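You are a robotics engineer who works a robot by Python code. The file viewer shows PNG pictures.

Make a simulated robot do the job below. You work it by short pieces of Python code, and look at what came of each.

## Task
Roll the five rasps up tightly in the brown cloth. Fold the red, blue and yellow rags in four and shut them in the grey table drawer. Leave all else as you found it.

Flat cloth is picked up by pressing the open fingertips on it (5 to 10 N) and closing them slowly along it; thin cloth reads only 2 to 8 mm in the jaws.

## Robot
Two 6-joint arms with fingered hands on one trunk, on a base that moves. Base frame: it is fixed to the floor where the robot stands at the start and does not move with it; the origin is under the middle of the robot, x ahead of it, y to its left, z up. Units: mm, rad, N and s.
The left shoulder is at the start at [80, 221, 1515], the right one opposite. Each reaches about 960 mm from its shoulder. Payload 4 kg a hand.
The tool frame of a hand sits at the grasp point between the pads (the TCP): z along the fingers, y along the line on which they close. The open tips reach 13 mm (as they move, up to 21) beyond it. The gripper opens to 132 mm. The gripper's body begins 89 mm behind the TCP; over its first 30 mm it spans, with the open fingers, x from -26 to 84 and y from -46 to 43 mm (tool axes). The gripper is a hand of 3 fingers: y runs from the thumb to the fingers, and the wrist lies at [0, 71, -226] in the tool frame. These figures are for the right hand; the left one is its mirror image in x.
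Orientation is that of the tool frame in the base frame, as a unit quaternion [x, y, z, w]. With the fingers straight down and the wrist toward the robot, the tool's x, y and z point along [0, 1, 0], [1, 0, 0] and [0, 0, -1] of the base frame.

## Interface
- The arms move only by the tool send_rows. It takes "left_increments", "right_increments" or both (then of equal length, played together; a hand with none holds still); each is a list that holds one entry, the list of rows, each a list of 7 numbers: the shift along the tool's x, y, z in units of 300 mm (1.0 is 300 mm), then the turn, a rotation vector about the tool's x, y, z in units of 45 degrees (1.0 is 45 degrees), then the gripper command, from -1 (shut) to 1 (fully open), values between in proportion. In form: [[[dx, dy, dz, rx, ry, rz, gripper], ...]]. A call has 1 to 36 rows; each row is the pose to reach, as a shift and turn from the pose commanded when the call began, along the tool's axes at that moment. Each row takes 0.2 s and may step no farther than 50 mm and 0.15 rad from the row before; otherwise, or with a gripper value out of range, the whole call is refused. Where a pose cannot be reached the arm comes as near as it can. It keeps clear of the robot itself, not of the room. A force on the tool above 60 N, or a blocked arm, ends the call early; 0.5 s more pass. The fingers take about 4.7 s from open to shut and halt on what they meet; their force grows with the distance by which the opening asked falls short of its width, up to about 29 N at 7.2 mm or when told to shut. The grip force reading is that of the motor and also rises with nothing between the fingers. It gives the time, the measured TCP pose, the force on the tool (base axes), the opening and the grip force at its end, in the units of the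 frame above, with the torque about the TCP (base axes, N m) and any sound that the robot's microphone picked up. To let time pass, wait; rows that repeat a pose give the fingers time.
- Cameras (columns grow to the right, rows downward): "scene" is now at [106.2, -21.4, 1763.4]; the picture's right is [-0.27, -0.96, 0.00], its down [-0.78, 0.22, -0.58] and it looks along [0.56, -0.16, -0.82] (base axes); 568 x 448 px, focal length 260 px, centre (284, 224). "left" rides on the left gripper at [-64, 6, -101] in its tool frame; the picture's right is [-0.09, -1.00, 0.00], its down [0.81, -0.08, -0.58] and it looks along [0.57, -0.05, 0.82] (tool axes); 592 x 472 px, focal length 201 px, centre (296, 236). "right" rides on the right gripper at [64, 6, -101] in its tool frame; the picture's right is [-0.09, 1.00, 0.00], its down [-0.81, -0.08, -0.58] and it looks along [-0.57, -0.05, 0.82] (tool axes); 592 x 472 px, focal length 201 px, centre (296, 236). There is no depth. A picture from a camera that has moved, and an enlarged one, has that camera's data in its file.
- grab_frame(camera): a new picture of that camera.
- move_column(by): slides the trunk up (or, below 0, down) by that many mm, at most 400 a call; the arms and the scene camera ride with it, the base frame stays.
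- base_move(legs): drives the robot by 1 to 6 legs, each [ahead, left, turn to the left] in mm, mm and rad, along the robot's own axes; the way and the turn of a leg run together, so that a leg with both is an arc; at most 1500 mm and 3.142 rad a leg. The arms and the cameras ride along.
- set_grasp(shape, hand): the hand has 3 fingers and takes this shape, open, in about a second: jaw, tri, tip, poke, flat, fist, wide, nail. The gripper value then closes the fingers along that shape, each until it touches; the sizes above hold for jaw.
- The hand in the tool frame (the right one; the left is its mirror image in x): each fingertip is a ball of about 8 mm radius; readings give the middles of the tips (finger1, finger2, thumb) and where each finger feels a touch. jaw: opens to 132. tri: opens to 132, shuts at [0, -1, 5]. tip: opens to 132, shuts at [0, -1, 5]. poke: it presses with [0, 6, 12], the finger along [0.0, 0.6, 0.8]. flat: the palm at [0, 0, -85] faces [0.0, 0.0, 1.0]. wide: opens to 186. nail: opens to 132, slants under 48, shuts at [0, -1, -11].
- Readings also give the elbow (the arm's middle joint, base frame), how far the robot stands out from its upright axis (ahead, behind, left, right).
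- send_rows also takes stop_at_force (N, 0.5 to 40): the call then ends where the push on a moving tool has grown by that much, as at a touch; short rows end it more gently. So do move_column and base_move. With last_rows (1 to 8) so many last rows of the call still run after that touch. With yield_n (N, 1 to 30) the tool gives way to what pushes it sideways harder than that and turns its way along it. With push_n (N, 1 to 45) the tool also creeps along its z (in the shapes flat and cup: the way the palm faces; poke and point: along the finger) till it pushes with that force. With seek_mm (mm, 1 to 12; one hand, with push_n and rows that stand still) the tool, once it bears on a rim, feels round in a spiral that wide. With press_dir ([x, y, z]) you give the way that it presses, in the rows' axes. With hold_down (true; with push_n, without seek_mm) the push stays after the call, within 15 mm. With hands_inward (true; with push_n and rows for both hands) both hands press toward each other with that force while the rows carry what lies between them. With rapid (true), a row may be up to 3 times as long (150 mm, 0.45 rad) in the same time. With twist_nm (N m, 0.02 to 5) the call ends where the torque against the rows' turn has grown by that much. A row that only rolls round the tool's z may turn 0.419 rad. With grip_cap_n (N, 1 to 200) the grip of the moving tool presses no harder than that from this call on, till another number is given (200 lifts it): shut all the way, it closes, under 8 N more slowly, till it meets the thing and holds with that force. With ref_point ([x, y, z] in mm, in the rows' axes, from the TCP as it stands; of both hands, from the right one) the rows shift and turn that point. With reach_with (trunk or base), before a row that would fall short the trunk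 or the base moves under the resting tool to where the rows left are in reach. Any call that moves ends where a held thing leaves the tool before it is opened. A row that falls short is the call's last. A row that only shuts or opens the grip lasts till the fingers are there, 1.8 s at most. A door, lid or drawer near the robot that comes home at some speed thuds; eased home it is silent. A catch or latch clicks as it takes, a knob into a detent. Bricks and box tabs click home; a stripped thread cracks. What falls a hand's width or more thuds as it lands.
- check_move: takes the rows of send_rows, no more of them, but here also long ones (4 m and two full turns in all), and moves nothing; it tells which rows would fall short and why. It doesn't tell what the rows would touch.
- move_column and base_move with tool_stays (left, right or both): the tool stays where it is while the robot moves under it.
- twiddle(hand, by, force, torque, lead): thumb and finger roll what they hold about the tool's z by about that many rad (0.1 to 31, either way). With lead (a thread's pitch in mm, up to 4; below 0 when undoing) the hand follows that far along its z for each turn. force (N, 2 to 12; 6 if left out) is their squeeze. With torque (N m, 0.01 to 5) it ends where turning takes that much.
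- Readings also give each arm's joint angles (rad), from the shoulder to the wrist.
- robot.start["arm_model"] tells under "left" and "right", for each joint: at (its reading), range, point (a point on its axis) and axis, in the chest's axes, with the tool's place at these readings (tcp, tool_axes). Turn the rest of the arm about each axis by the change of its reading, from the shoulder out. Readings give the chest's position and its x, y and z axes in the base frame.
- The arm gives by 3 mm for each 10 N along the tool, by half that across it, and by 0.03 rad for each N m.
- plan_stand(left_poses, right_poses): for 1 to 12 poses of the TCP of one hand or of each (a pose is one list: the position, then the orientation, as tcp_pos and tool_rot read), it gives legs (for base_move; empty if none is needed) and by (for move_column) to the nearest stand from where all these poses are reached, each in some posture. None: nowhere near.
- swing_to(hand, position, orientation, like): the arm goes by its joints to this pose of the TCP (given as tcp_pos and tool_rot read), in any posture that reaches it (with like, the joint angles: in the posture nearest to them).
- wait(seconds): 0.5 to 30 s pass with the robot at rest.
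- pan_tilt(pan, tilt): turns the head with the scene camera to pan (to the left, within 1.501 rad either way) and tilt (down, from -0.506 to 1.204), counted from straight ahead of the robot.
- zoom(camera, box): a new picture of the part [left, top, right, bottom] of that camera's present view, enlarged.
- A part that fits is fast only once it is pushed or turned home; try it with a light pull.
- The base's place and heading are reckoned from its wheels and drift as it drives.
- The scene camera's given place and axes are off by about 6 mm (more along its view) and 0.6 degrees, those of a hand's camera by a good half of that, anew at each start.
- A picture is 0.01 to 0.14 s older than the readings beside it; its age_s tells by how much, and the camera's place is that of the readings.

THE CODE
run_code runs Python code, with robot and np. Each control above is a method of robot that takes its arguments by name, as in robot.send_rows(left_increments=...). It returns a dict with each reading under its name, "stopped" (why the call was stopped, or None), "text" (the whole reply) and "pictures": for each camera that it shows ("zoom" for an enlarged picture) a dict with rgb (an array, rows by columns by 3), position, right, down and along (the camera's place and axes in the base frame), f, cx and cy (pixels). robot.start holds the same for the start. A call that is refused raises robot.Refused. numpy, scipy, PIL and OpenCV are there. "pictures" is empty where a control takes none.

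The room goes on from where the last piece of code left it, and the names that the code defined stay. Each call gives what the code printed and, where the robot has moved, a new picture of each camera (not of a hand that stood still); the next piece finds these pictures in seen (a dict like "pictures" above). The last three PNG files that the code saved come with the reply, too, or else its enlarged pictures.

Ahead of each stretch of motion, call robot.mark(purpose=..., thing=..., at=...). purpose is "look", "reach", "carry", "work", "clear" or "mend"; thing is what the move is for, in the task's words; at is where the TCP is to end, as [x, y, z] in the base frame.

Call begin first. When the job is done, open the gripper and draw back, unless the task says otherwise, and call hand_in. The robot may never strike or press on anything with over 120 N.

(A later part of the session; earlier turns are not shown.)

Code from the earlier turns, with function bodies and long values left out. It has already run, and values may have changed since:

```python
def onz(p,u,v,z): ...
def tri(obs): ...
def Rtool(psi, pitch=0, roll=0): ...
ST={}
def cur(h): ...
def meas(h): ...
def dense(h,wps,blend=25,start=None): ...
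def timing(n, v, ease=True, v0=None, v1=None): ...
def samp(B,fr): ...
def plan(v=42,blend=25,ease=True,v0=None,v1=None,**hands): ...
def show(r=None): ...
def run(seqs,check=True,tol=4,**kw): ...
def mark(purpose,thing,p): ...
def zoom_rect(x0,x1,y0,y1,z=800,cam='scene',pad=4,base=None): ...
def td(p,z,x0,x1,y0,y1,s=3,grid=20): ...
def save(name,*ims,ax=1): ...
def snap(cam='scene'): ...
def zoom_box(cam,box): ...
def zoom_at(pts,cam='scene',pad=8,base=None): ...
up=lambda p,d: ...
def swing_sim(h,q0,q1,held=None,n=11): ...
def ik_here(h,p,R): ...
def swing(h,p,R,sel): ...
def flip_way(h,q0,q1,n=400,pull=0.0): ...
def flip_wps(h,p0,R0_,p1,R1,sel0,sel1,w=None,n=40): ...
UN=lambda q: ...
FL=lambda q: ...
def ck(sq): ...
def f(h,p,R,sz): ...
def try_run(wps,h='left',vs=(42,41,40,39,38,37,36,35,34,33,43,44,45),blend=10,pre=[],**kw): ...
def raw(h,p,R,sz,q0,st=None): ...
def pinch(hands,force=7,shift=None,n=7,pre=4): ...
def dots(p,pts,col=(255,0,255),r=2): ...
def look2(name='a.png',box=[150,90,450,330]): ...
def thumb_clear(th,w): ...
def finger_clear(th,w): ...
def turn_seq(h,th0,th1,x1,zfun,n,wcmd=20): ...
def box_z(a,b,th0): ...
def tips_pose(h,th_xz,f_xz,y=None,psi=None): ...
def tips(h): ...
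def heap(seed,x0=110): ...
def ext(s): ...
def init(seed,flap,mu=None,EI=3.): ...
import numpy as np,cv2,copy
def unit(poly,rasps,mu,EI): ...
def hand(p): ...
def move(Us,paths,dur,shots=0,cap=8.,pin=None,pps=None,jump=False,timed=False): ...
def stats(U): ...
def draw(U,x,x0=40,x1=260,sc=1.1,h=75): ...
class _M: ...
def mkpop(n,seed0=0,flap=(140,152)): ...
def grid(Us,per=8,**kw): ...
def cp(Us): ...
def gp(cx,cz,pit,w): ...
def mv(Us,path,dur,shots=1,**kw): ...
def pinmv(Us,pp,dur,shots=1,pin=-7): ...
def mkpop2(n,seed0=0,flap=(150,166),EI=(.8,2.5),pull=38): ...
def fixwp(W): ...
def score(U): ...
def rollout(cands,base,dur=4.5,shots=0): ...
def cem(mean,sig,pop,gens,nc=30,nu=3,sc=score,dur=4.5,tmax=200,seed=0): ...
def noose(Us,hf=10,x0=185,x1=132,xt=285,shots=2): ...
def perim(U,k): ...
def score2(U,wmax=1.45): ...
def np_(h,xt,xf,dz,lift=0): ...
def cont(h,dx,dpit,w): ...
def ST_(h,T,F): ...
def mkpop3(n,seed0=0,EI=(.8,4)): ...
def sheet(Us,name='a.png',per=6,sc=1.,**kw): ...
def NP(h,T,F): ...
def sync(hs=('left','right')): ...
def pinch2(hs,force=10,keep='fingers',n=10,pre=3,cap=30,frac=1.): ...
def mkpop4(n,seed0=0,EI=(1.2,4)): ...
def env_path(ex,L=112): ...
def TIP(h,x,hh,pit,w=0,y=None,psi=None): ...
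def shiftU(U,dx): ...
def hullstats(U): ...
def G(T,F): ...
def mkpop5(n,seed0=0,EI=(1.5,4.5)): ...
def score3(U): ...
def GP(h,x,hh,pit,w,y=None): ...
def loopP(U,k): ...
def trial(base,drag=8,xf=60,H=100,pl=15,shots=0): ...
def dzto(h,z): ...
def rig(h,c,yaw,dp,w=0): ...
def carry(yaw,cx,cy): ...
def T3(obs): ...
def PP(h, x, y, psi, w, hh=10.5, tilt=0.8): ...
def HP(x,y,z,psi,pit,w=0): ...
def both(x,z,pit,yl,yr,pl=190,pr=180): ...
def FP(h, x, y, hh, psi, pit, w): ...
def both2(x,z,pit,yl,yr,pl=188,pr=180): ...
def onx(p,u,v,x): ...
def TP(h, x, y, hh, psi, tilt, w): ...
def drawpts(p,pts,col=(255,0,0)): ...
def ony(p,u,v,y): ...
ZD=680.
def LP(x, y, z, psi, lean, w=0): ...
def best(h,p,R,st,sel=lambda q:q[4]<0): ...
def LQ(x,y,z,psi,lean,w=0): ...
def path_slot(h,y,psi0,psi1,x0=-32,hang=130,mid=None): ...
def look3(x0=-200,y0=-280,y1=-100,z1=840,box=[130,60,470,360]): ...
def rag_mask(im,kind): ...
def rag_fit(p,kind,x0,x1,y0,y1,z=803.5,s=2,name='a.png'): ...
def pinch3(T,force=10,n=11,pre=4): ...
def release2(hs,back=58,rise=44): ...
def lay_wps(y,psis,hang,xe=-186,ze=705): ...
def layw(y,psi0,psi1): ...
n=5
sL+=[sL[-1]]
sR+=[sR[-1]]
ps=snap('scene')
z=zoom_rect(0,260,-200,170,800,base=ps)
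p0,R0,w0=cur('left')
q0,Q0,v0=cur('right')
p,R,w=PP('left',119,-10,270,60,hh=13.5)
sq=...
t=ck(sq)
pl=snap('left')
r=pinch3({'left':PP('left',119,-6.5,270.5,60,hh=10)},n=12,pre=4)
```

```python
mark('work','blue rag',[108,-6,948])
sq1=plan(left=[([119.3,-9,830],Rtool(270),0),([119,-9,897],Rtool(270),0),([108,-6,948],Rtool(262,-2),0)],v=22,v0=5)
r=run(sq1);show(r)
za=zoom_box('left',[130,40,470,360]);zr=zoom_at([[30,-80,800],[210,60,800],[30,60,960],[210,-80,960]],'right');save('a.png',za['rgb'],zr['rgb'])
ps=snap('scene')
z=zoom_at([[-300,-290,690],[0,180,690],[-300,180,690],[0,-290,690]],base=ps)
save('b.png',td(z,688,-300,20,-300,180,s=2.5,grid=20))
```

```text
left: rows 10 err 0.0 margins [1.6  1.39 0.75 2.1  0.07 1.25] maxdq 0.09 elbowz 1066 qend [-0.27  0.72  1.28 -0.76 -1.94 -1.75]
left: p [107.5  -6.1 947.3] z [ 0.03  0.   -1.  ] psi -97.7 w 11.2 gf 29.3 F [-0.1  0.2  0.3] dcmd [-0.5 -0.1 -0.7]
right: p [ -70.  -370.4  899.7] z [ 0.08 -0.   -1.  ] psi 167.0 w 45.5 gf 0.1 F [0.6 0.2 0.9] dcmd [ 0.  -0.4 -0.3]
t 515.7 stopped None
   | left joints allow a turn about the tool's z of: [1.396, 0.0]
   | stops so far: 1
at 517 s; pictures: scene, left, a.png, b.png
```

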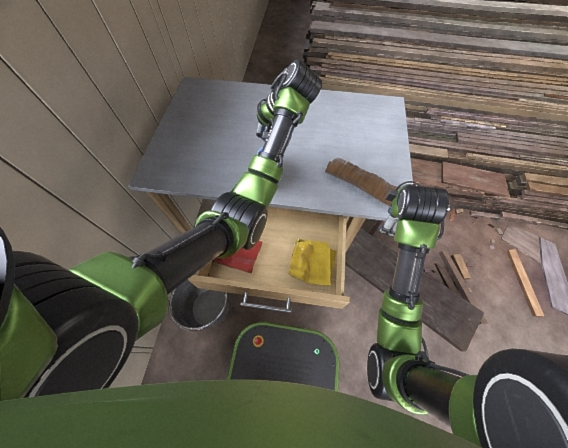

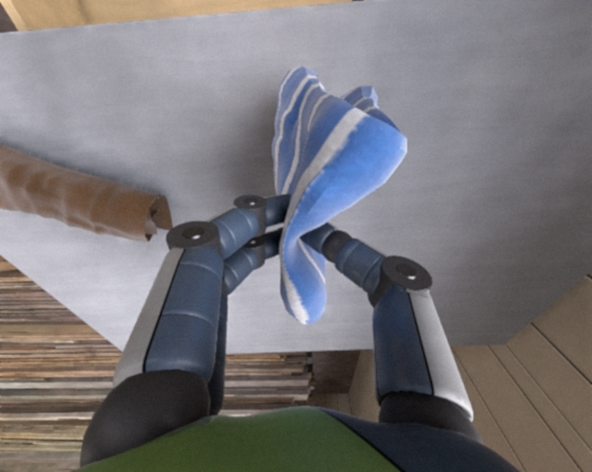

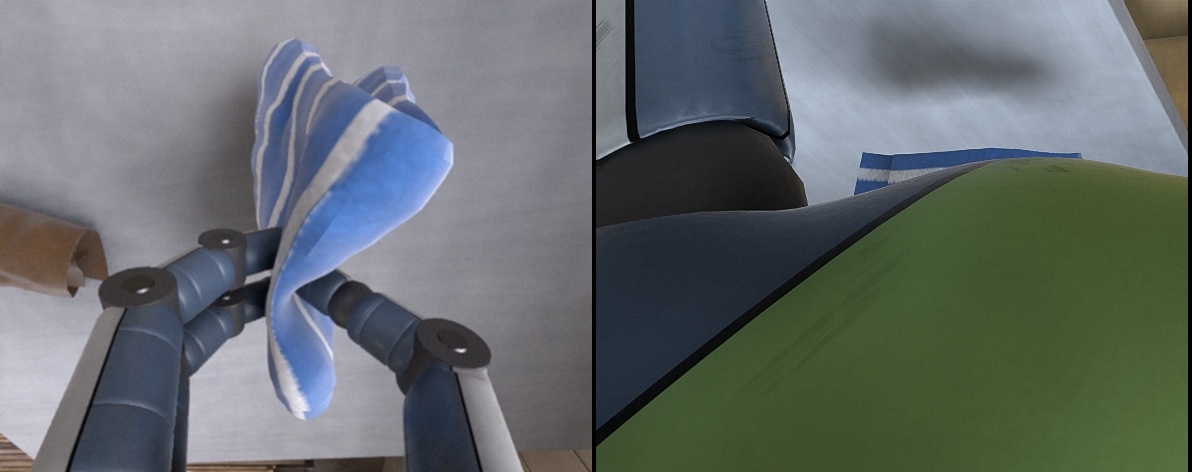

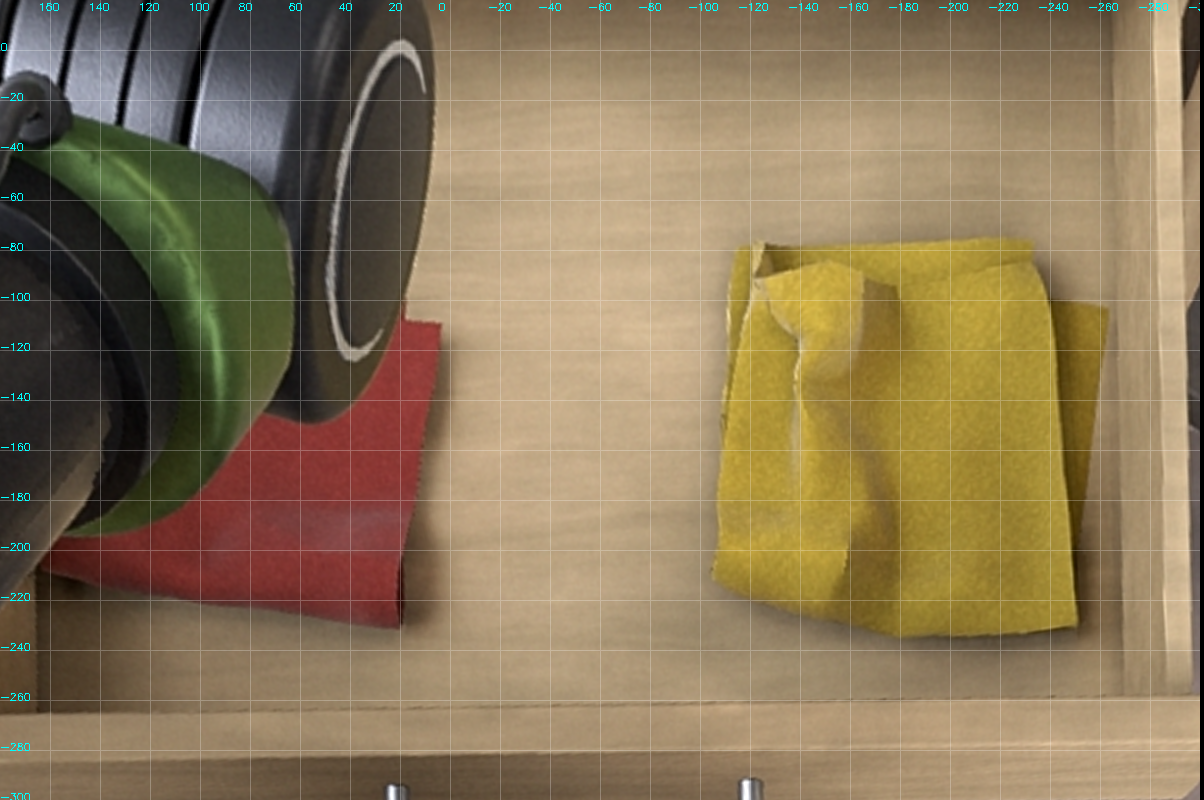

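```python
a_,b_=ony(zr,268,152,-20),ony(zr,485,155,-3);print(np.round(a_),np.round(b_))
hang=float(np.clip(947-min(a_[2],b_[2]),100,122));print(hang)
e=[-44,-42,ZD+hang+12]
mark('carry','blue rag',e)
sq=plan(left=[([-5,-32,950],Rtool(212,-3),0),([-84,-42,928],Rtool(184,-6),0),([-80,-42,862],Rtool(181,-9),0),(e,Rtool(180,-12),0)],v=34)
r=run(sq);show(r)
P=[[-120,-130,680],[20,50,680],[-120,50,840],[20,-130,840]]
za=zoom_box('left',[130,20,470,360]);zs=zoom_at(P);zr=zoom_at(P,'right');save('a.png',za['rgb'],zs['rgb'],zr['rgb'])
```

```text
[179. -20. 840.] [ 34.  -3. 841.]
107.3673295729402
  left: rows 20 err 0.0 margins [1.48 1.07 0.34 2.1  0.07 0.21] maxdq 0.13 elbowz 947 qend [-0.36 -0.07  1.92 -0.33 -1.   -2.74]
left: p [-45.1 -41.5 798.5] z [ 0.2   0.   -0.98] psi -180.0 w 9.9 gf 29.1 F [-0.6  0.1  1. ] dcmd [-1.1  0.5 -0.9]
right: p [ -70.1 -370.3  899.7] z [ 0.08 -0.   -1.  ] psi 167.0 w 45.5 gf 0.1 F [0.7 0.2 1. ] dcmd [-0.1 -0.3 -0.3]
t 521.9 stopped None
   | left joints allow a turn about the tool's z of: [0.175, -1.745]
   | stops so far: 1
at 523 s; pictures: scene, left, a.png
```

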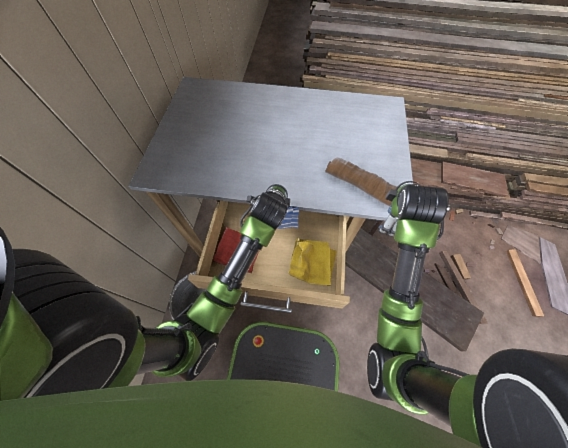

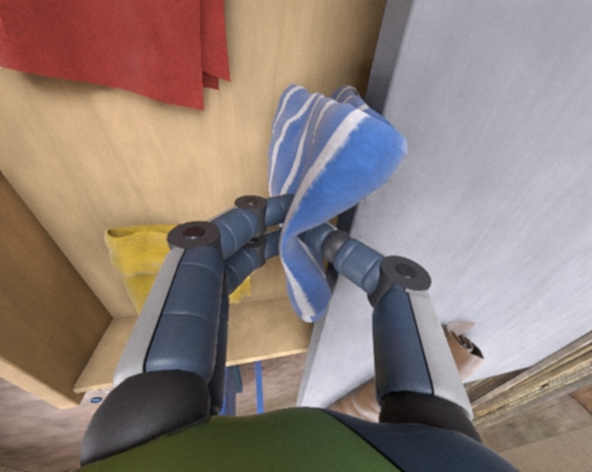

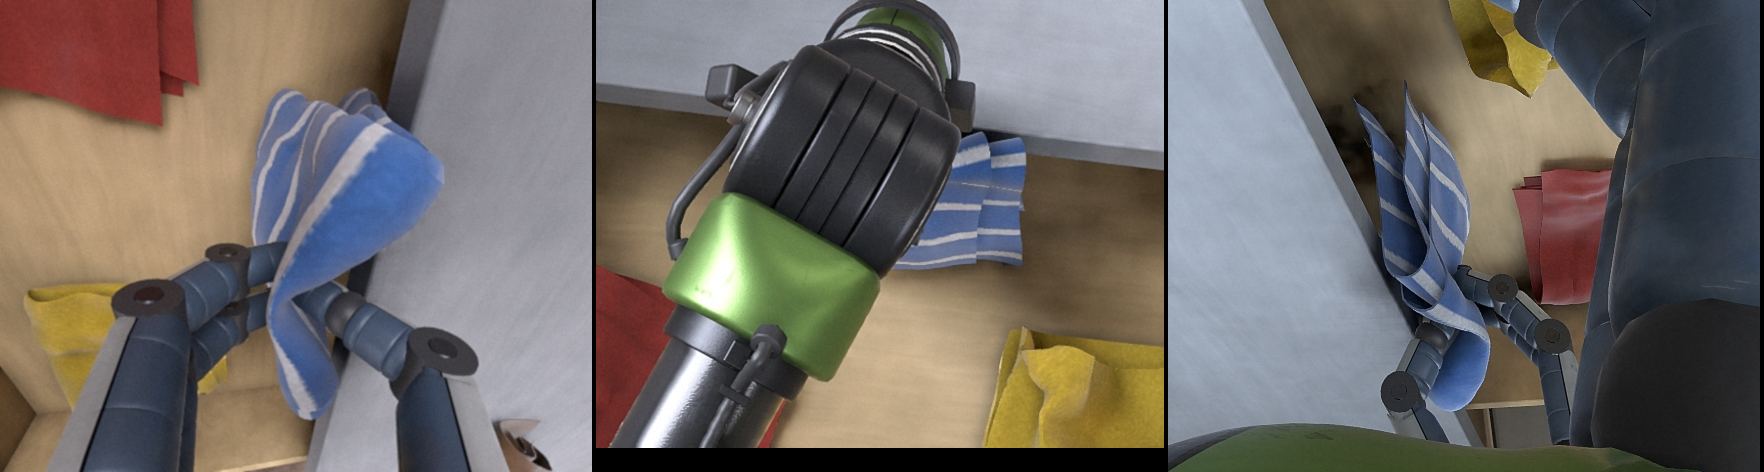

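```python
print(tri([(zs,427,265),(zr,238,80)]),np.round(onz(za,283,88,692)))
z0=ZD+hang;y=-41
mark('carry','blue rag',[-150,y,704])
W=[([-48,y,z0-1],Rtool(180,-17),0),([-62,y,z0-10],Rtool(180,-22),0),([-100,y,z0-36],Rtool(180,-29),0),([-138,y,716],Rtool(180,-33),0),([-150,y,704],Rtool(180,-33),0)]
sq=plan(left=W,v=16,blend=10,v0=8,v1=5)
t=ck(sq);print(t)
if 'every row' in t:
    r=run(sq);show(r)
z=zoom_at([[-230,-160,690],[0,80,690],[-230,80,690],[0,-160,690]])
save('a.png',td(z,688,-240,0,-160,80,s=4,grid=20))
za=zoom_box('left',[190,30,530,350]);save('b.png',za['rgb'],zoom_at([[-180,-130,680],[-20,50,680],[-180,50,740],[-20,-130,740]],'right')['rgb'])
```

```text
(array([ -35.69, -116.05,  690.29]), [np.float64(0.7569864541085084), np.float64(0.7569864541085264)]) [-34.  31. 692.]
every row is in reach
  left: rows 13 err 0.0 margins [1.22 0.71 0.65 1.49 1.05 0.28] maxdq 0.15 elbowz 947 qend [-0.65 -0.44  1.79 -1.37 -0.63 -1.6 ]
left: p [-151.8  -39.9  704.4] z [ 0.54  0.   -0.84] psi 180.0 w 9.7 gf 29.1 F [-0.6  0.5  1.8] dcmd [-1.8  1.1  0.4]
right: p [ -69.9 -370.   899.7] z [ 0.08 -0.   -1.  ] psi 167.0 w 45.5 gf 0.0 F [0.8 0.4 1. ] dcmd [ 0.1 -0.  -0.3]
t 525.8 stopped None
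   | left joints allow a turn about the tool's z of: [0.349, -5.411]
   | stops so far: 1
at 526 s; pictures: scene, left, a.png, b.png
```

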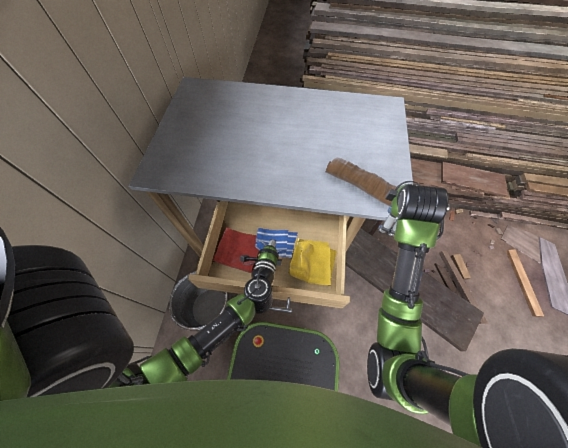

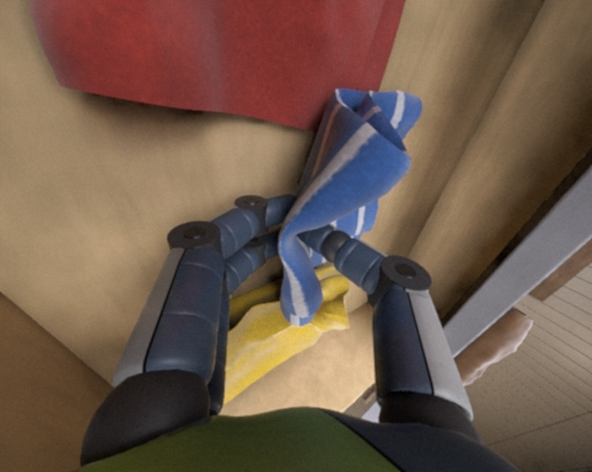

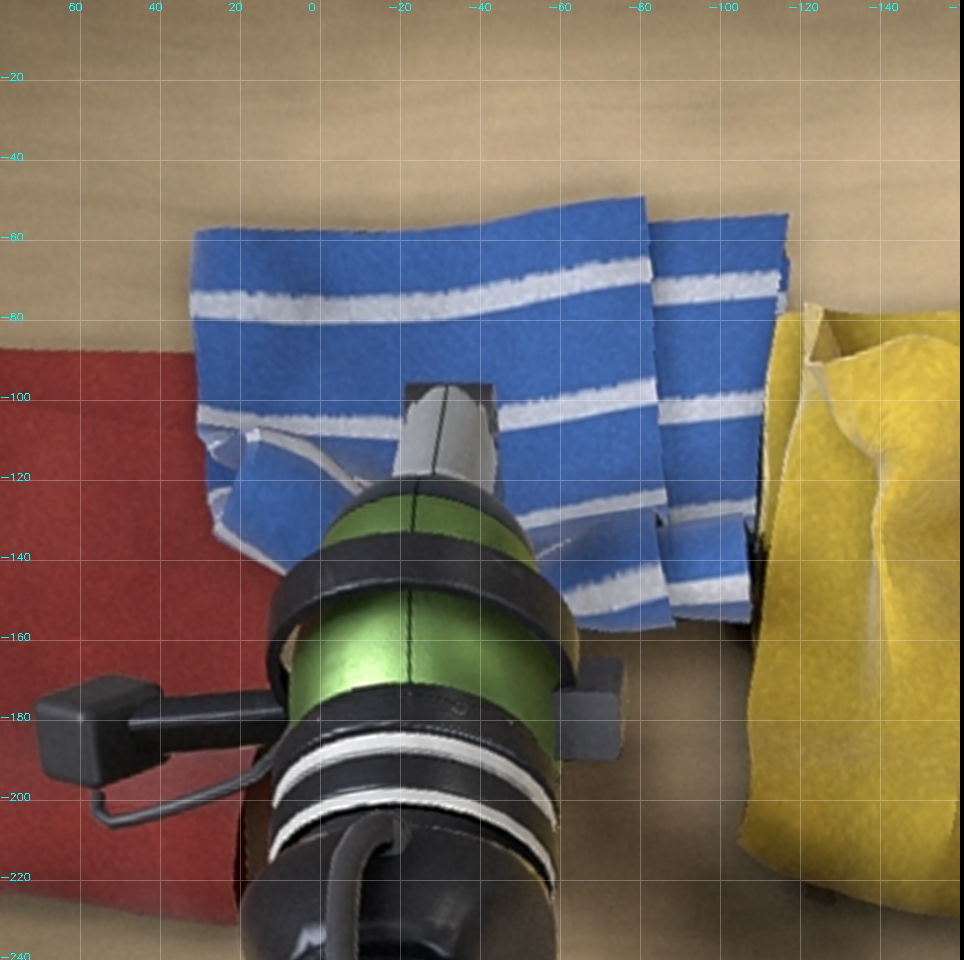

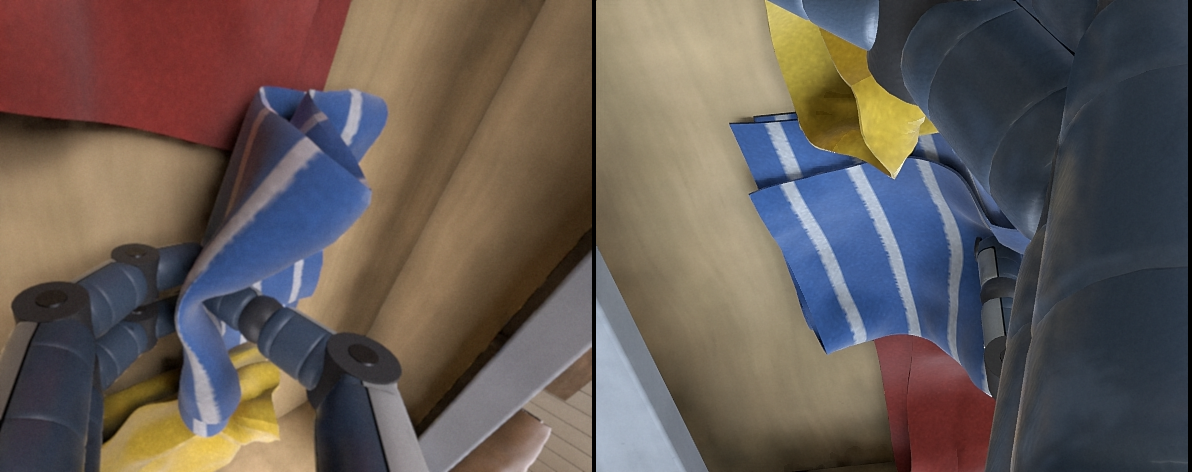

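```python
p,R,w=cur('left')
e=np.array([-140,110,895.])
mark('clear','blue rag',e)
rel=[(p,R,8),(p+[0,0,0],R,14),(p+[-1,0,2],R,20),(p+[-1,0,4],R,26),(p+[-2,0,6],R,32),(p+[-3,0,8],R,36)]
B=dense('left',[(p+[-28,0,42],Rtool(180,-26),40),(p+[-20,40,130],Rtool(190,-12),40),(e,Rtool(202,-5),40)],14,start=rel[-1])
seq=rel+samp(B,timing(len(B),38,v0=10))
r=run({'left':seq});show(r)
ps=snap('scene')
z=zoom_at([[-260,-290,690],[0,180,690],[-260,180,690],[0,-290,690]],base=ps)
save('a.png',td(z,688,-260,0,-290,180,s=3,grid=20))
za=zoom_at([[-200,-130,680],[-40,50,680],[-200,50,730],[-40,-130,730]],'left');zr=zoom_at([[-200,-130,680],[-40,50,680],[-200,50,730],[-40,-130,730]],'right');save('b.png',za['rgb'],zr['rgb'])
```

```text
left: rows 16 err 0.1 margins [1.2  0.66 0.19 1.49 0.57 0.18] maxdq 0.24 elbowz 948 qend [ 0.01 -0.19  2.38 -0.23 -1.44 -2.82]
left: p [-141.4  110.2  895.3] z [ 0.08  0.   -1.  ] psi -157.9 w 39.1 gf 0.1 F [-0.1 -0.3  0.6] dcmd [-1.4  0.2  0.3]
right: p [ -70.2 -370.   899.8] z [ 0.08 -0.   -1.  ] psi 167.0 w 45.5 gf 0.1 F [0.6 0.4 1. ] dcmd [-0.2  0.  -0.2]
t 529.9 stopped None
   | left joints allow a turn about the tool's z of: [0.175, -1.047]
   | stops so far: 1
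at 530 s; pictures: scene, left, a.png, b.png
```

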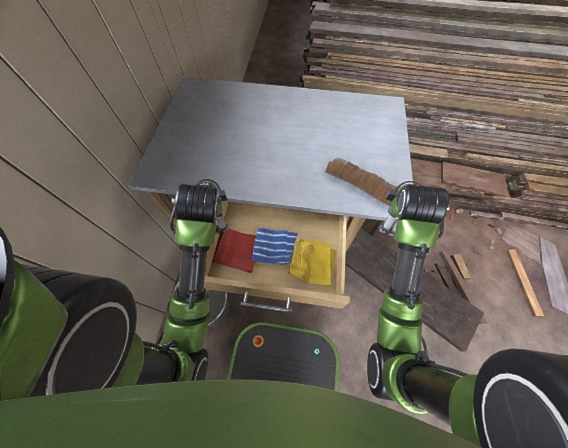

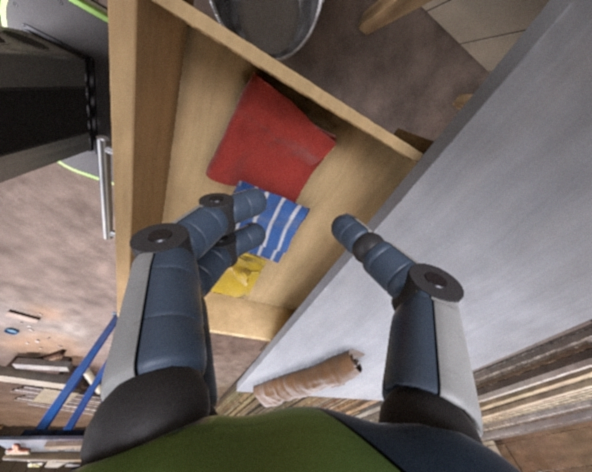

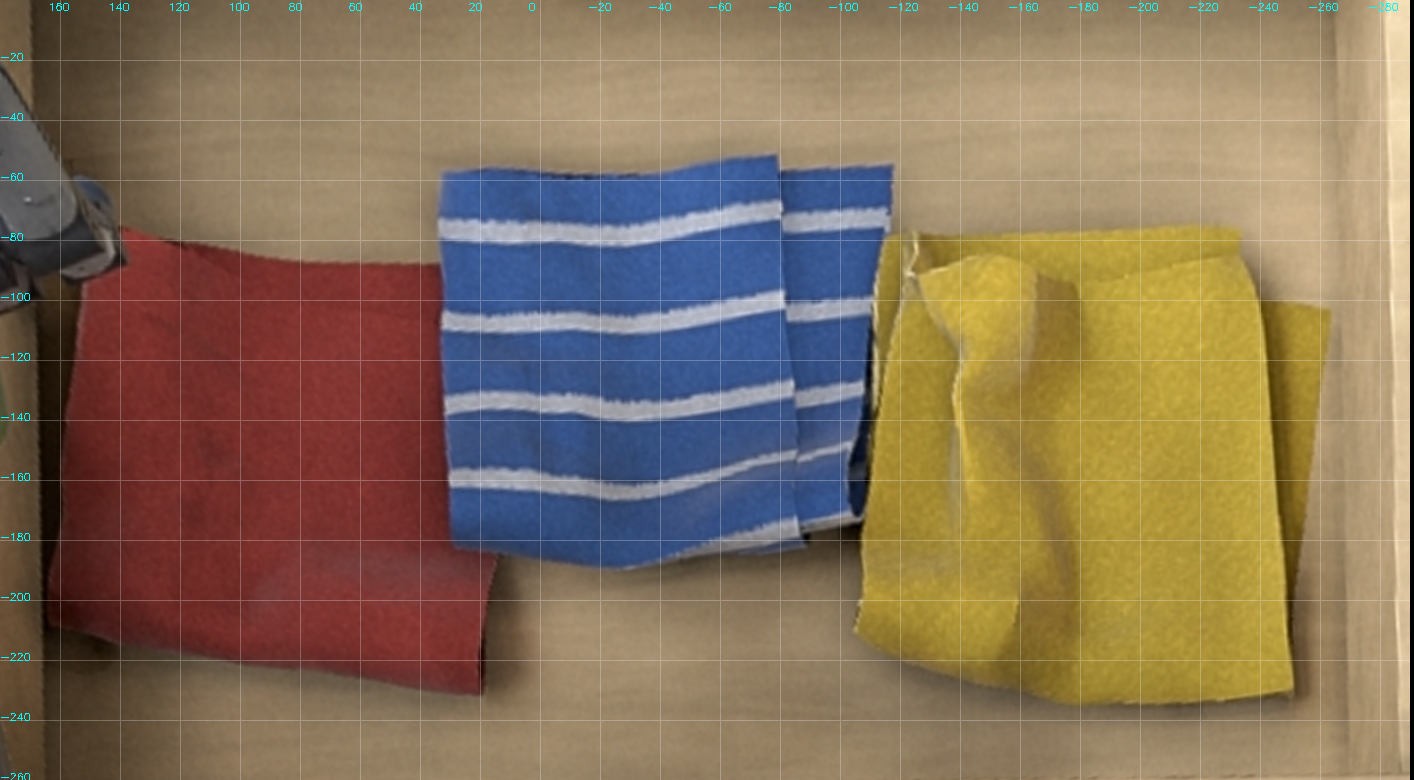

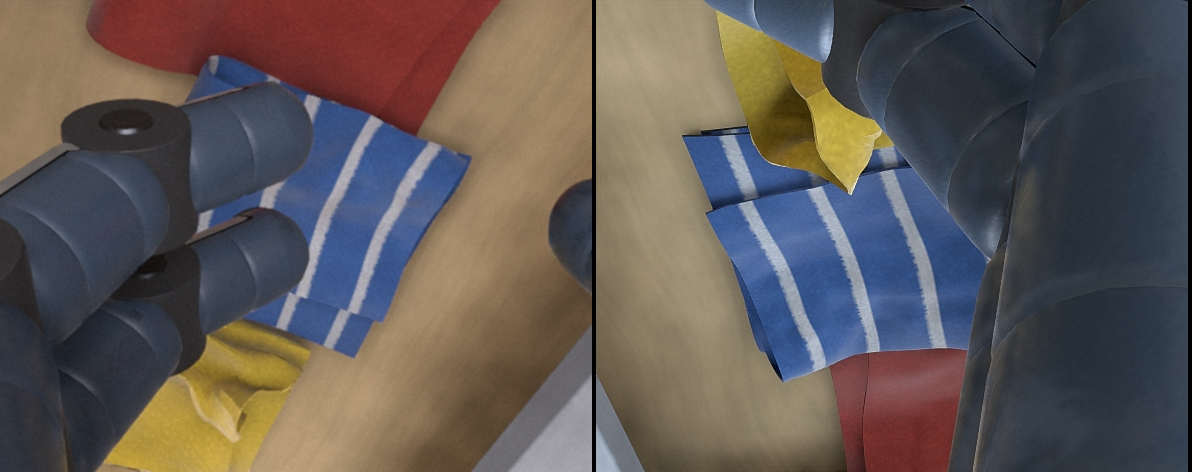

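```python
P=[[-332,-140,720],[-332,32,720],[-290,-140,720],[-290,32,720]]
h2=zoom_at(P,'left',pad=10);h3=zoom_at(P,'scene',pad=6)
P2=[[-332,26,720],[-332,-134,720]]
save('a.png',drawpts(h2,P2),drawpts(h3,P2))
```

```text
at 530 s; pictures: a.png
```

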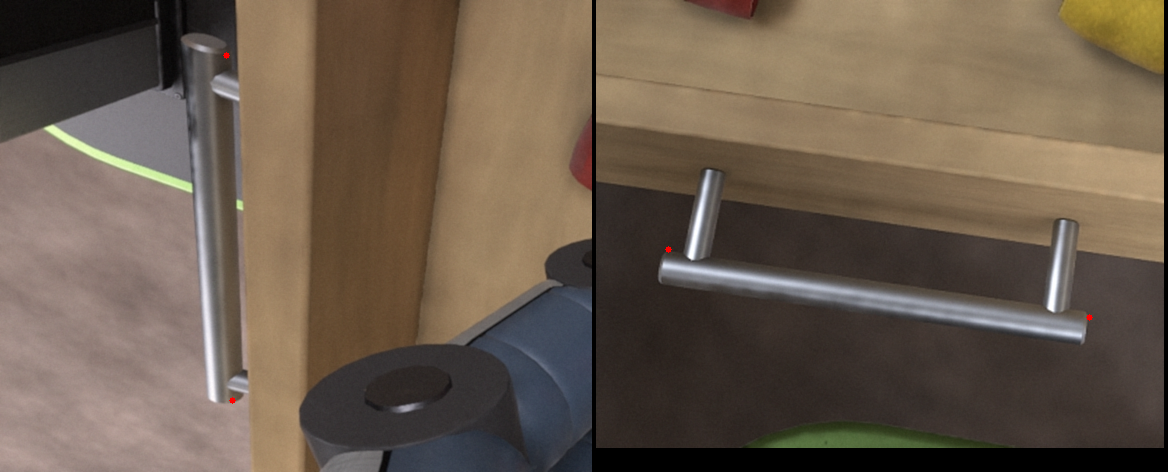

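```python
A,e=tri([(h2,204,44),(h3,65,268)]);B,e2=tri([(h2,224,396),(h3,490,328)]);print(A,e,B,e2)
bar=(A+B)/2;bar[2]=(bar[2]+720)/2;print(bar)
R=Rtool(180,-50);p=bar+3*R[:,2]
mark('reach','grey table drawer',p)
sq=plan(right=[([-250,-150,865],Rtool(176,-18),42),(p+[-22,-10,88],Rtool(180,-32),40),(p+[-19,0,22],Rtool(180,-47),38),(p,R,34)],v=42,v1=6,blend=14)
t=ck(sq);print(t)
if 'every row' in t:
    r=run(sq);show(r);print(tips('right'))
pr=snap('right')
```

```text
[-338.9    26.72  719.56] [np.float64(0.6398852390104834), np.float64(0.6398852390104396)] [-335.61 -133.45  719.09] [np.float64(0.25933105583863925), np.float64(0.2593310558388233)]
[-337.25  -53.36  719.66]
every row is in reach
  right: rows 16 err 0.1 margins [0.07 0.8  0.18 1.35 0.22 0.1 ] maxdq 0.19 elbowz 947 qend [-1.77 -0.1   1.37 -1.51 -1.76 -1.26]
left: p [-141.5  110.6  895.6] z [ 0.09  0.   -1.  ] psi -157.9 w 39.1 gf 0.1 F [ 0.  -0.3  0.7] dcmd [-1.5  0.6  0.6]
right: p [-335.7  -52.6  718.9] z [ 0.76  0.   -0.65] psi 179.9 w 34.6 gf 0.1 F [-1.   2.4  2.4] dcmd [-0.8  0.7  1.2]
t 534.0 stopped None
   | right joints allow a turn about the tool's z of: [0.349, -1.571]
   | stops so far: 1
[[-348.7  -65.2  696.5]
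 [-347.5  -40.3  696.8]
 [-315.   -52.4  736.5]]
at 534 s; pictures: scene, right
```

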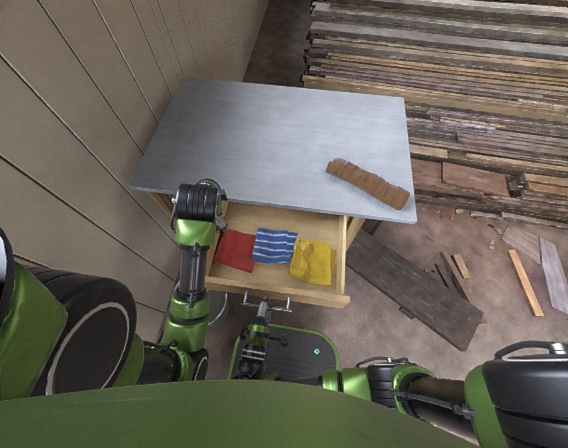

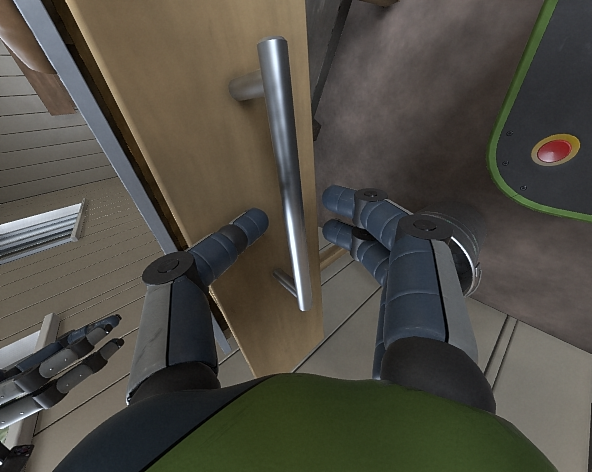

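```python
p,R,w=cur('right');p2=p-4*R[:,2]
dirx=np.array([1,.017,0])
mark('work','grey table drawer',p2+290*dirx)
r=run({'right':[(p-2*R[:,2],R,26),(p2,R,18),(p2,R,10),(p2,R,3),(p2,R,0),(p2,R,0)]},grip_cap_n=30);show(r)
if 3<ST['right_grip_width']<14:
    sync(['right']);p2,R,_=cur('right')
    xs=np.cumsum([2,4,7,10,13,16,18,18,18,18,18,18,18,18,16,14,12,9,7,5])
    r=run({'right':[(p2+x*dirx,R,0) for x in xs]},yield_n=8);show(r);print(xs[-1])
```

```text
right: rows 6 err 0.0 margins [0.09 1.05 1.19 1.35 0.23 1.73] maxdq 0.00 elbowz 947 qend [-1.78 -0.1   1.38 -1.51 -1.77 -1.27]
left: p [-141.2  110.6  895.4] z [ 0.08  0.01 -1.  ] psi -157.9 w 39.1 gf 0.1 F [-0.1 -0.4  0.8] dcmd [-1.2  0.6  0.4]
right: p [-337.3  -53.3  720.2] z [ 0.77 -0.   -0.64] psi 179.8 w 10.4 gf 29.4 F [3.6 2.6 2.4] dcmd [ 0.7  0.  -0.1]
t 536.3 stopped None
   | left_mean force: [-0.1, -0.38, 0.75]
   | right_mean force: [2.0, 1.93, 2.35]
   | right_touch: [[10.2, 4.1, 2.5], [-11.9, 6.4, 3.3], [-0.2, -5.8, 1.8]]
   | right joints allow a turn about the tool's z of: [0.349, -1.571]
   | stops so far: 1
  right: rows 20 err 0.1 margins [0.1  1.03 1.17 1.11 0.24 1.73] maxdq 0.06 elbowz 947 qend [-1.01  0.04  1.22 -1.75 -1.05 -1.21]
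left: p [-140.5  110.4  895.3] z [ 0.08  0.01 -1.  ] psi -157.9 w 39.1 gf 0.1 F [-0.1 -0.2  0.6] dcmd [-0.5  0.4  0.3]
right: p [-305.9  -53.4  716.1] z [ 0.77  0.   -0.64] psi 179.9 w 3.8 gf 29.4 F [ 0.2  2.  -2.2] dcmd [0. 0. 0.]
t 538.1 stopped stopped in row 7 (right hand): the held thing left the tool; the commanded pose is now the measured one
   | right_touch: [[11.1, 17.6, -18.1], [-12.9, 17.9, -17.8], -]
   | right joints allow a turn about the tool's z of: [0.698, -1.571]
   | stops so far: 1
   | stopped in row 7 (right hand): the held thing left the tool; the commanded pose is now the measured one
259
at 538 s; pictures: scene, right
```

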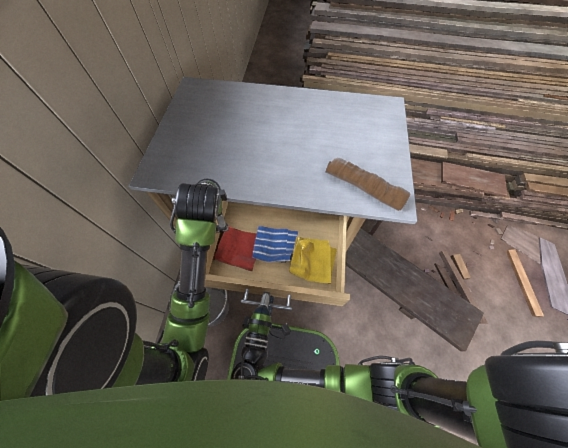

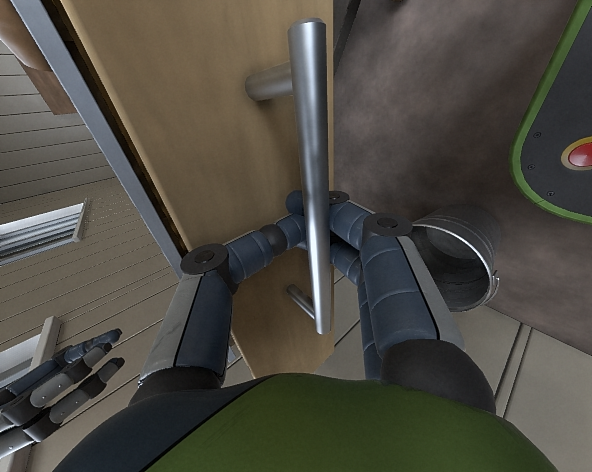

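```python
p,R,w=cur('right');bo=np.array([0,13.,-21.]);b0=p+R@bo;print(b0)
def at(x):
    Rk=Rtool(180,-50-10*min(1,x/140));return (b0+x*dirx-Rk@bo,Rk,0)
xs=np.cumsum([2,4,7,10,13,16,18,18,18,18,18,18,18,18,16,14,12,9,7,5])
sq={'right':[at(x) for x in xs]}
t=ck(sq);print(t)
mark('work','grey table drawer',at(286)[0])
r=run(sq);show(r)
```

```text
[-330.32  -53.36  719.56]
every row is in reach
  right: rows 20 err 0.1 margins [0.2  1.04 0.94 0.84 0.33 1.74] maxdq 0.05 elbowz 947 qend [-0.97  0.14  0.98 -2.03 -1.14 -0.96]
left: p [-142.   111.   895.7] z [ 0.09  0.   -1.  ] psi -157.9 w 39.1 gf 0.0 F [-0.2 -0.2  0.7] dcmd [-2.   1.   0.7]
right: p [-53.  -48.  720.2] z [ 0.86  0.   -0.51] psi -179.4 w 2.2 gf 4.6 F [-13.8   5.2   2.4] dcmd [-6.4  1.  -0.1]
t 542.5 stopped None
   | right_touch: [[7.0, 6.7, 12.7], [-14.2, 7.3, 11.0], [-0.7, -0.6, 6.7]]
   | right joints allow a turn about the tool's z of: [4.712, -1.222]
   | stops so far: 1
at 543 s; pictures: scene, right
```

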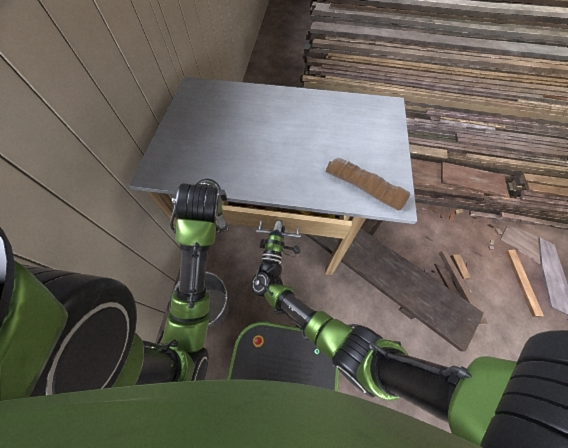

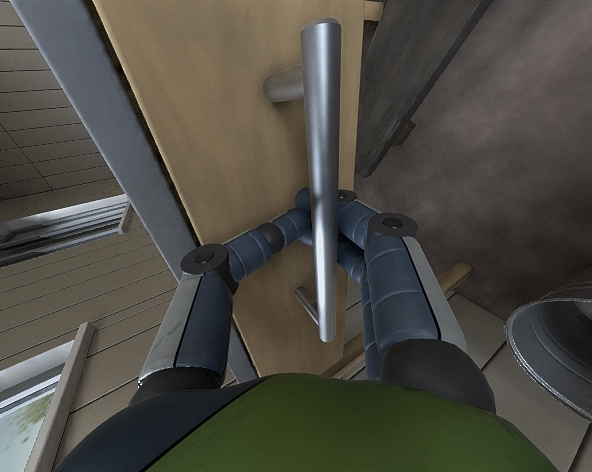

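```python
p,R,w=cur('right')
xs=np.cumsum([4]*7+[2.5]*8)
r=run({'right':[(p+x*dirx,R,0) for x in xs]},stop_at_force=11);show(r);print(tips('right'))
ps=snap('scene');save('a.png',zoom_at([[-60,-320,660],[-60,220,660],[30,-320,810],[30,220,810]],base=ps)['rgb'])
```

```text
right: rows 15 err 0.0 margins [0.91 1.3  0.8  0.75 0.88 2.05] maxdq 0.04 elbowz 958 qend [-0.87  0.24  0.83 -2.11 -1.08 -0.87]
left: p [-140.9  110.5  895.4] z [ 0.09  0.   -1.  ] psi -157.9 w 39.1 gf 0.0 F [-0.4  0.3  0.7] dcmd [-0.9  0.5  0.4]
right: p [-16.6 -47.4 719.7] z [ 0.86  0.   -0.51] psi -179.1 w 2.0 gf 5.0 F [-7.9  3.7  2.3] dcmd [0. 0. 0.]
t 545.9 stopped stopped in row 14 (right hand): the force on the tool changed by as much as was asked; the commanded pose now lies on the row's line, as far along as the tool got
   | right_touch: [[6.9, 5.7, 9.3], -, [-1.6, -0.9, 5.9]]
   | right joints allow a turn about the tool's z of: [4.712, -1.222]
   | stops so far: 1
   | stopped in row 14 (right hand): the force on the tool changed by as much as was asked; the commanded pose now lies on the row's line, as far along as the tool got
[[-16.  -58.7 710.1]
 [-17.8 -35.6 710.2]
 [-16.6 -48.  719.9]]
at 546 s; pictures: scene, right, a.png
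```

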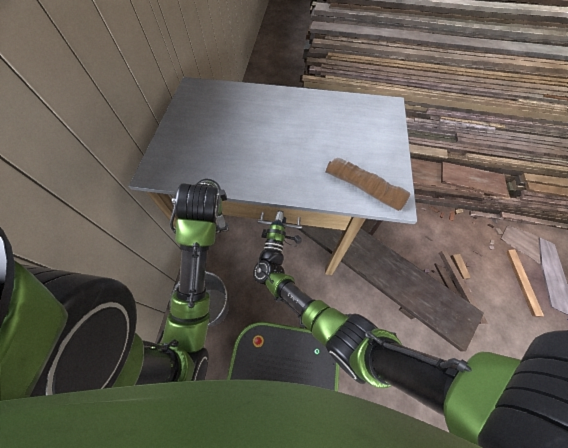

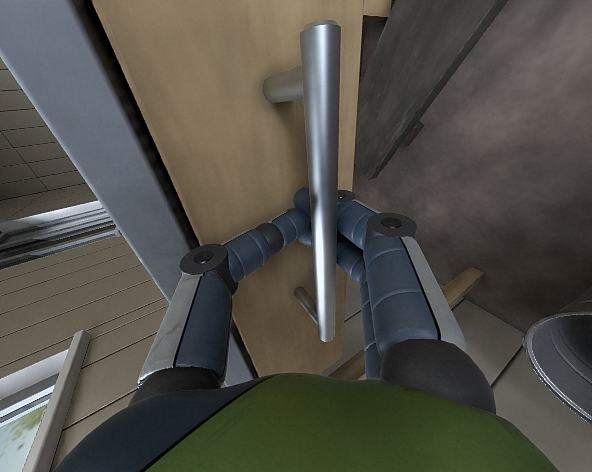

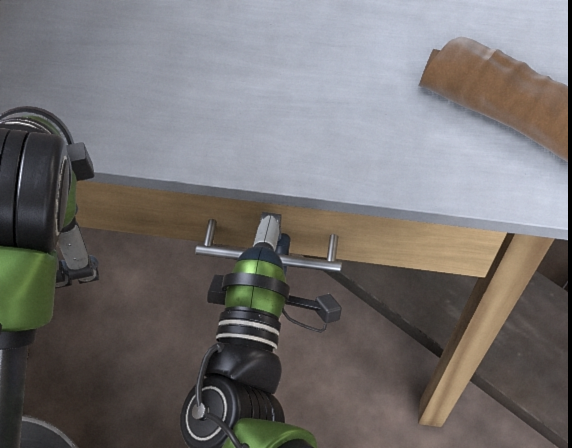

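```python
sync(['right']);p,R,w=cur('right');p=meas('right')[0]
zb_,yb_=R[:,2],R[:,1]
e=np.array([-170,-200,850.])
mark('clear','grey table drawer',e)
rel=[(p-zb_*b+yb_*s,R,w_) for b,s,w_ in((2,0,6),(4,1,12),(6,2,18),(8,4,24),(10,6,30),(13,8,36),(17,10,38))]
q=rel[-1][0]
B=dense('right',[(q-zb_*55,R,44),(q-zb_*110+[0,-40,20],Rtool(178,-45),90),(e,Rtool(174,-25),132)],16,start=rel[-1])
sR=rel+samp(B,timing(len(B),30,v0=8))
n=len(sR);pl_,Rl_,wl_=cur('left')
BL=dense('left',[([-170,125,895],Rtool(204,-12),132)],0);fr=np.linspace(0,1,n+1)[1:];sL=samp(BL,fr*fr*(3-2*fr))
sq={'left':sL,'right':sR}
t=ck(sq);print(t,n)
if 'every row' in t:
    r=run(sq);show(r)
ps=snap('scene')
zd=zoom_at([[-60,-320,660],[-60,220,660],[30,-320,810],[30,220,810]],base=ps);zro=zoom_rect(10,250,-500,-170,815,base=ps)
save('a.png',zd['rgb'],zro['rgb']);save('b.png',td(zro,820,10,250,-510,-160,s=3,grid=20))
```

```text
every row is in reach 19
  left: rows 19 err 0.0 margins [1.8  0.78 0.09 2.63 0.57 0.18] maxdq 0.02 elbowz 948 qend [ 0.07 -0.37  2.48 -0.22 -1.24 -2.79]
  right: rows 19 err 0.1 margins [0.8  0.77 0.32 0.8  0.87 0.87] maxdq 0.19 elbowz 947 qend [-0.81 -0.38  2.25 -0.88 -1.13 -2.13]
left: p [-171.6  124.9  896.1] z [ 0.2   0.   -0.98] psi -155.8 w 130.0 gf 0.0 F [-0.1 -0.2  1.3] dcmd [-1.6 -0.1  1.1]
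right: p [-172.9 -200.9  849.3] z [ 0.43  0.   -0.9 ] psi 173.2 w 131.9 gf 0.1 F [0.6 1.2 1.7] dcmd [-2.9 -0.9 -0.7]
t 550.2 stopped None
   | left joints allow a turn about the tool's z of: [0.175, -1.222]
   | right joints allow a turn about the tool's z of: [1.222, -0.524]
   | stops so far: 1
at 550 s; pictures: scene, right, left, a.png, b.png
```

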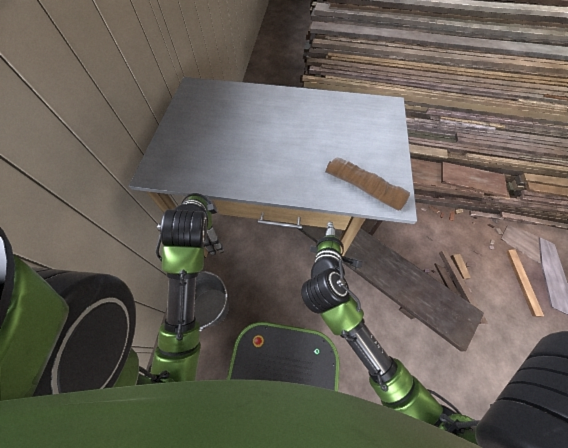

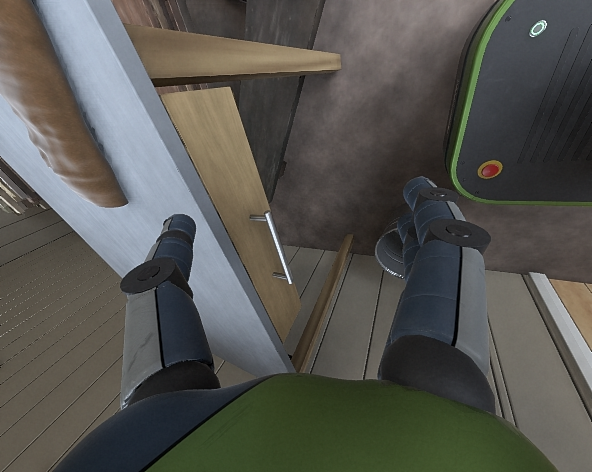

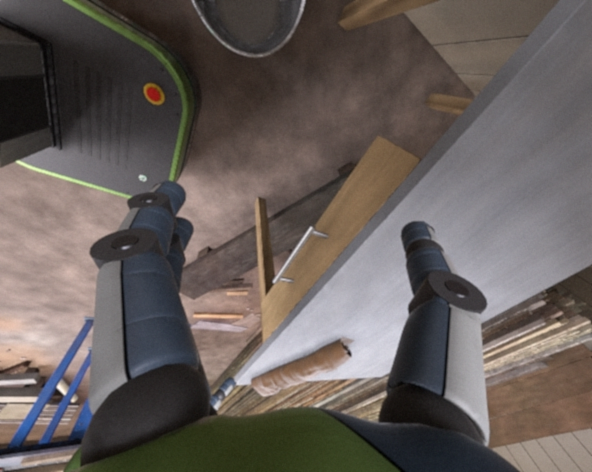

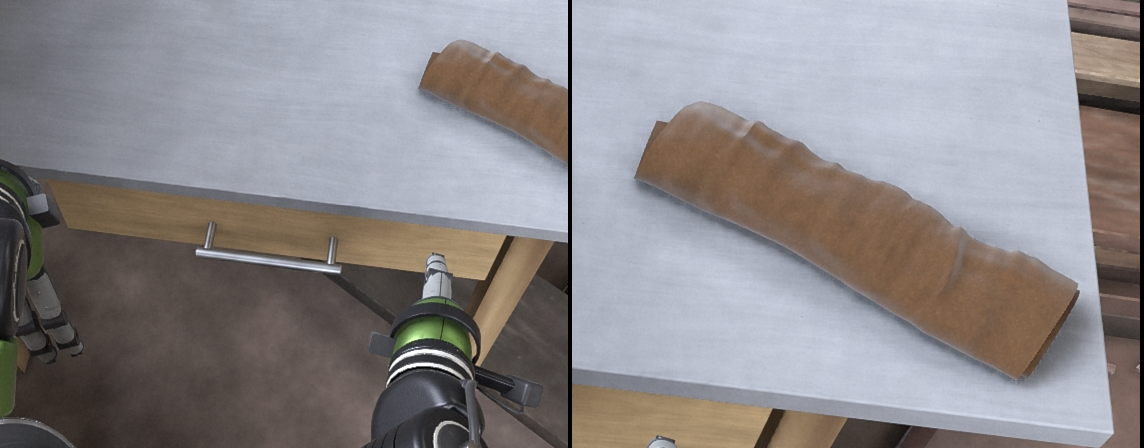

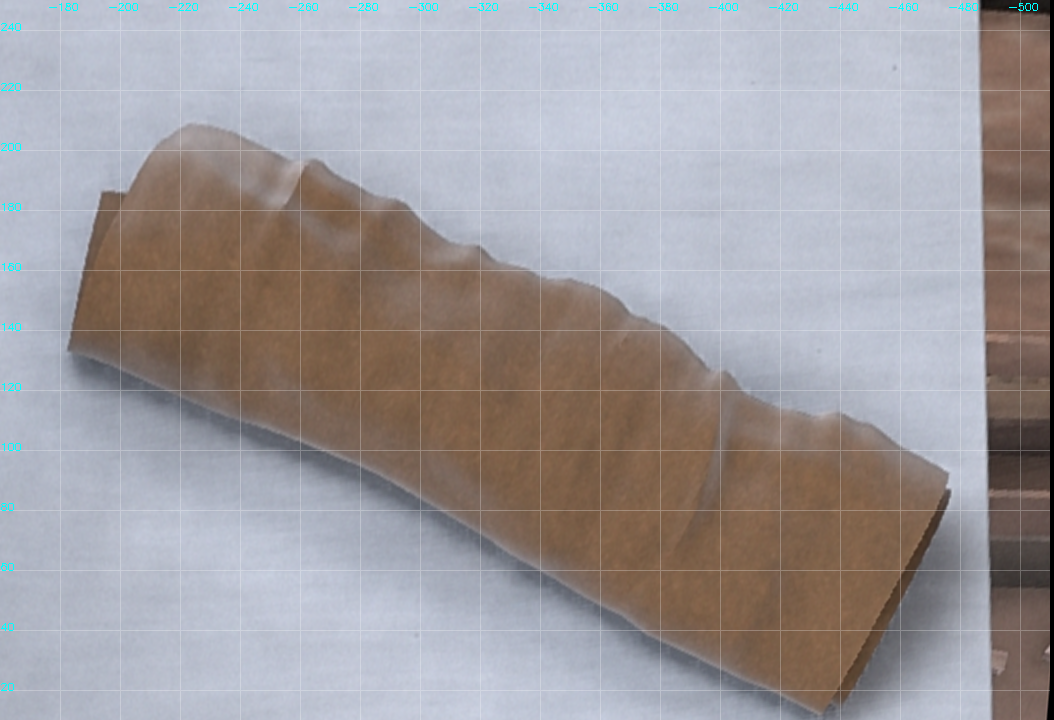

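```python
P=[[-44,-135,720],[-44,36,720],[0,-135,720],[0,36,720]]
a=zoom_at(P,'right',pad=14);b=zoom_at(P,'scene',pad=6)
P2=[[-45,30.2,720],[-42.5,-129.3,720]]
save('a.png',drawpts(a,P2),drawpts(b,P2),zoom_box('left',[310,320,370,375])['rgb'])
```

```text
at 550 s; pictures: a.png
```

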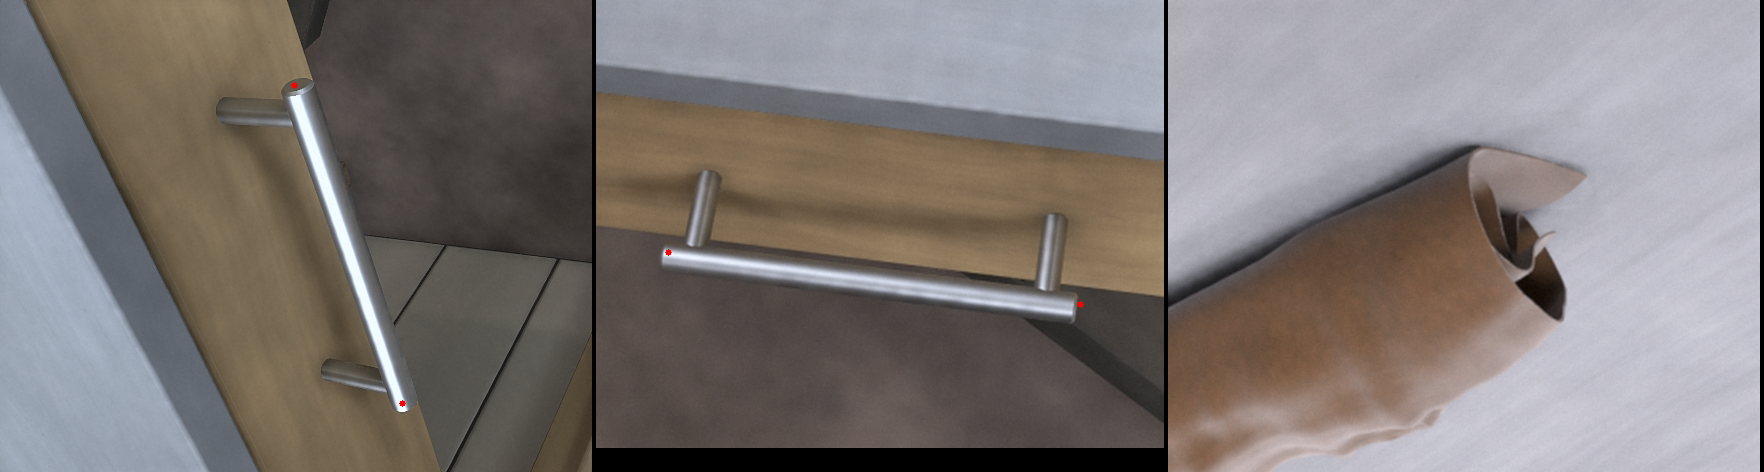

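Request:
hand_in()

```text
Handed in.
```

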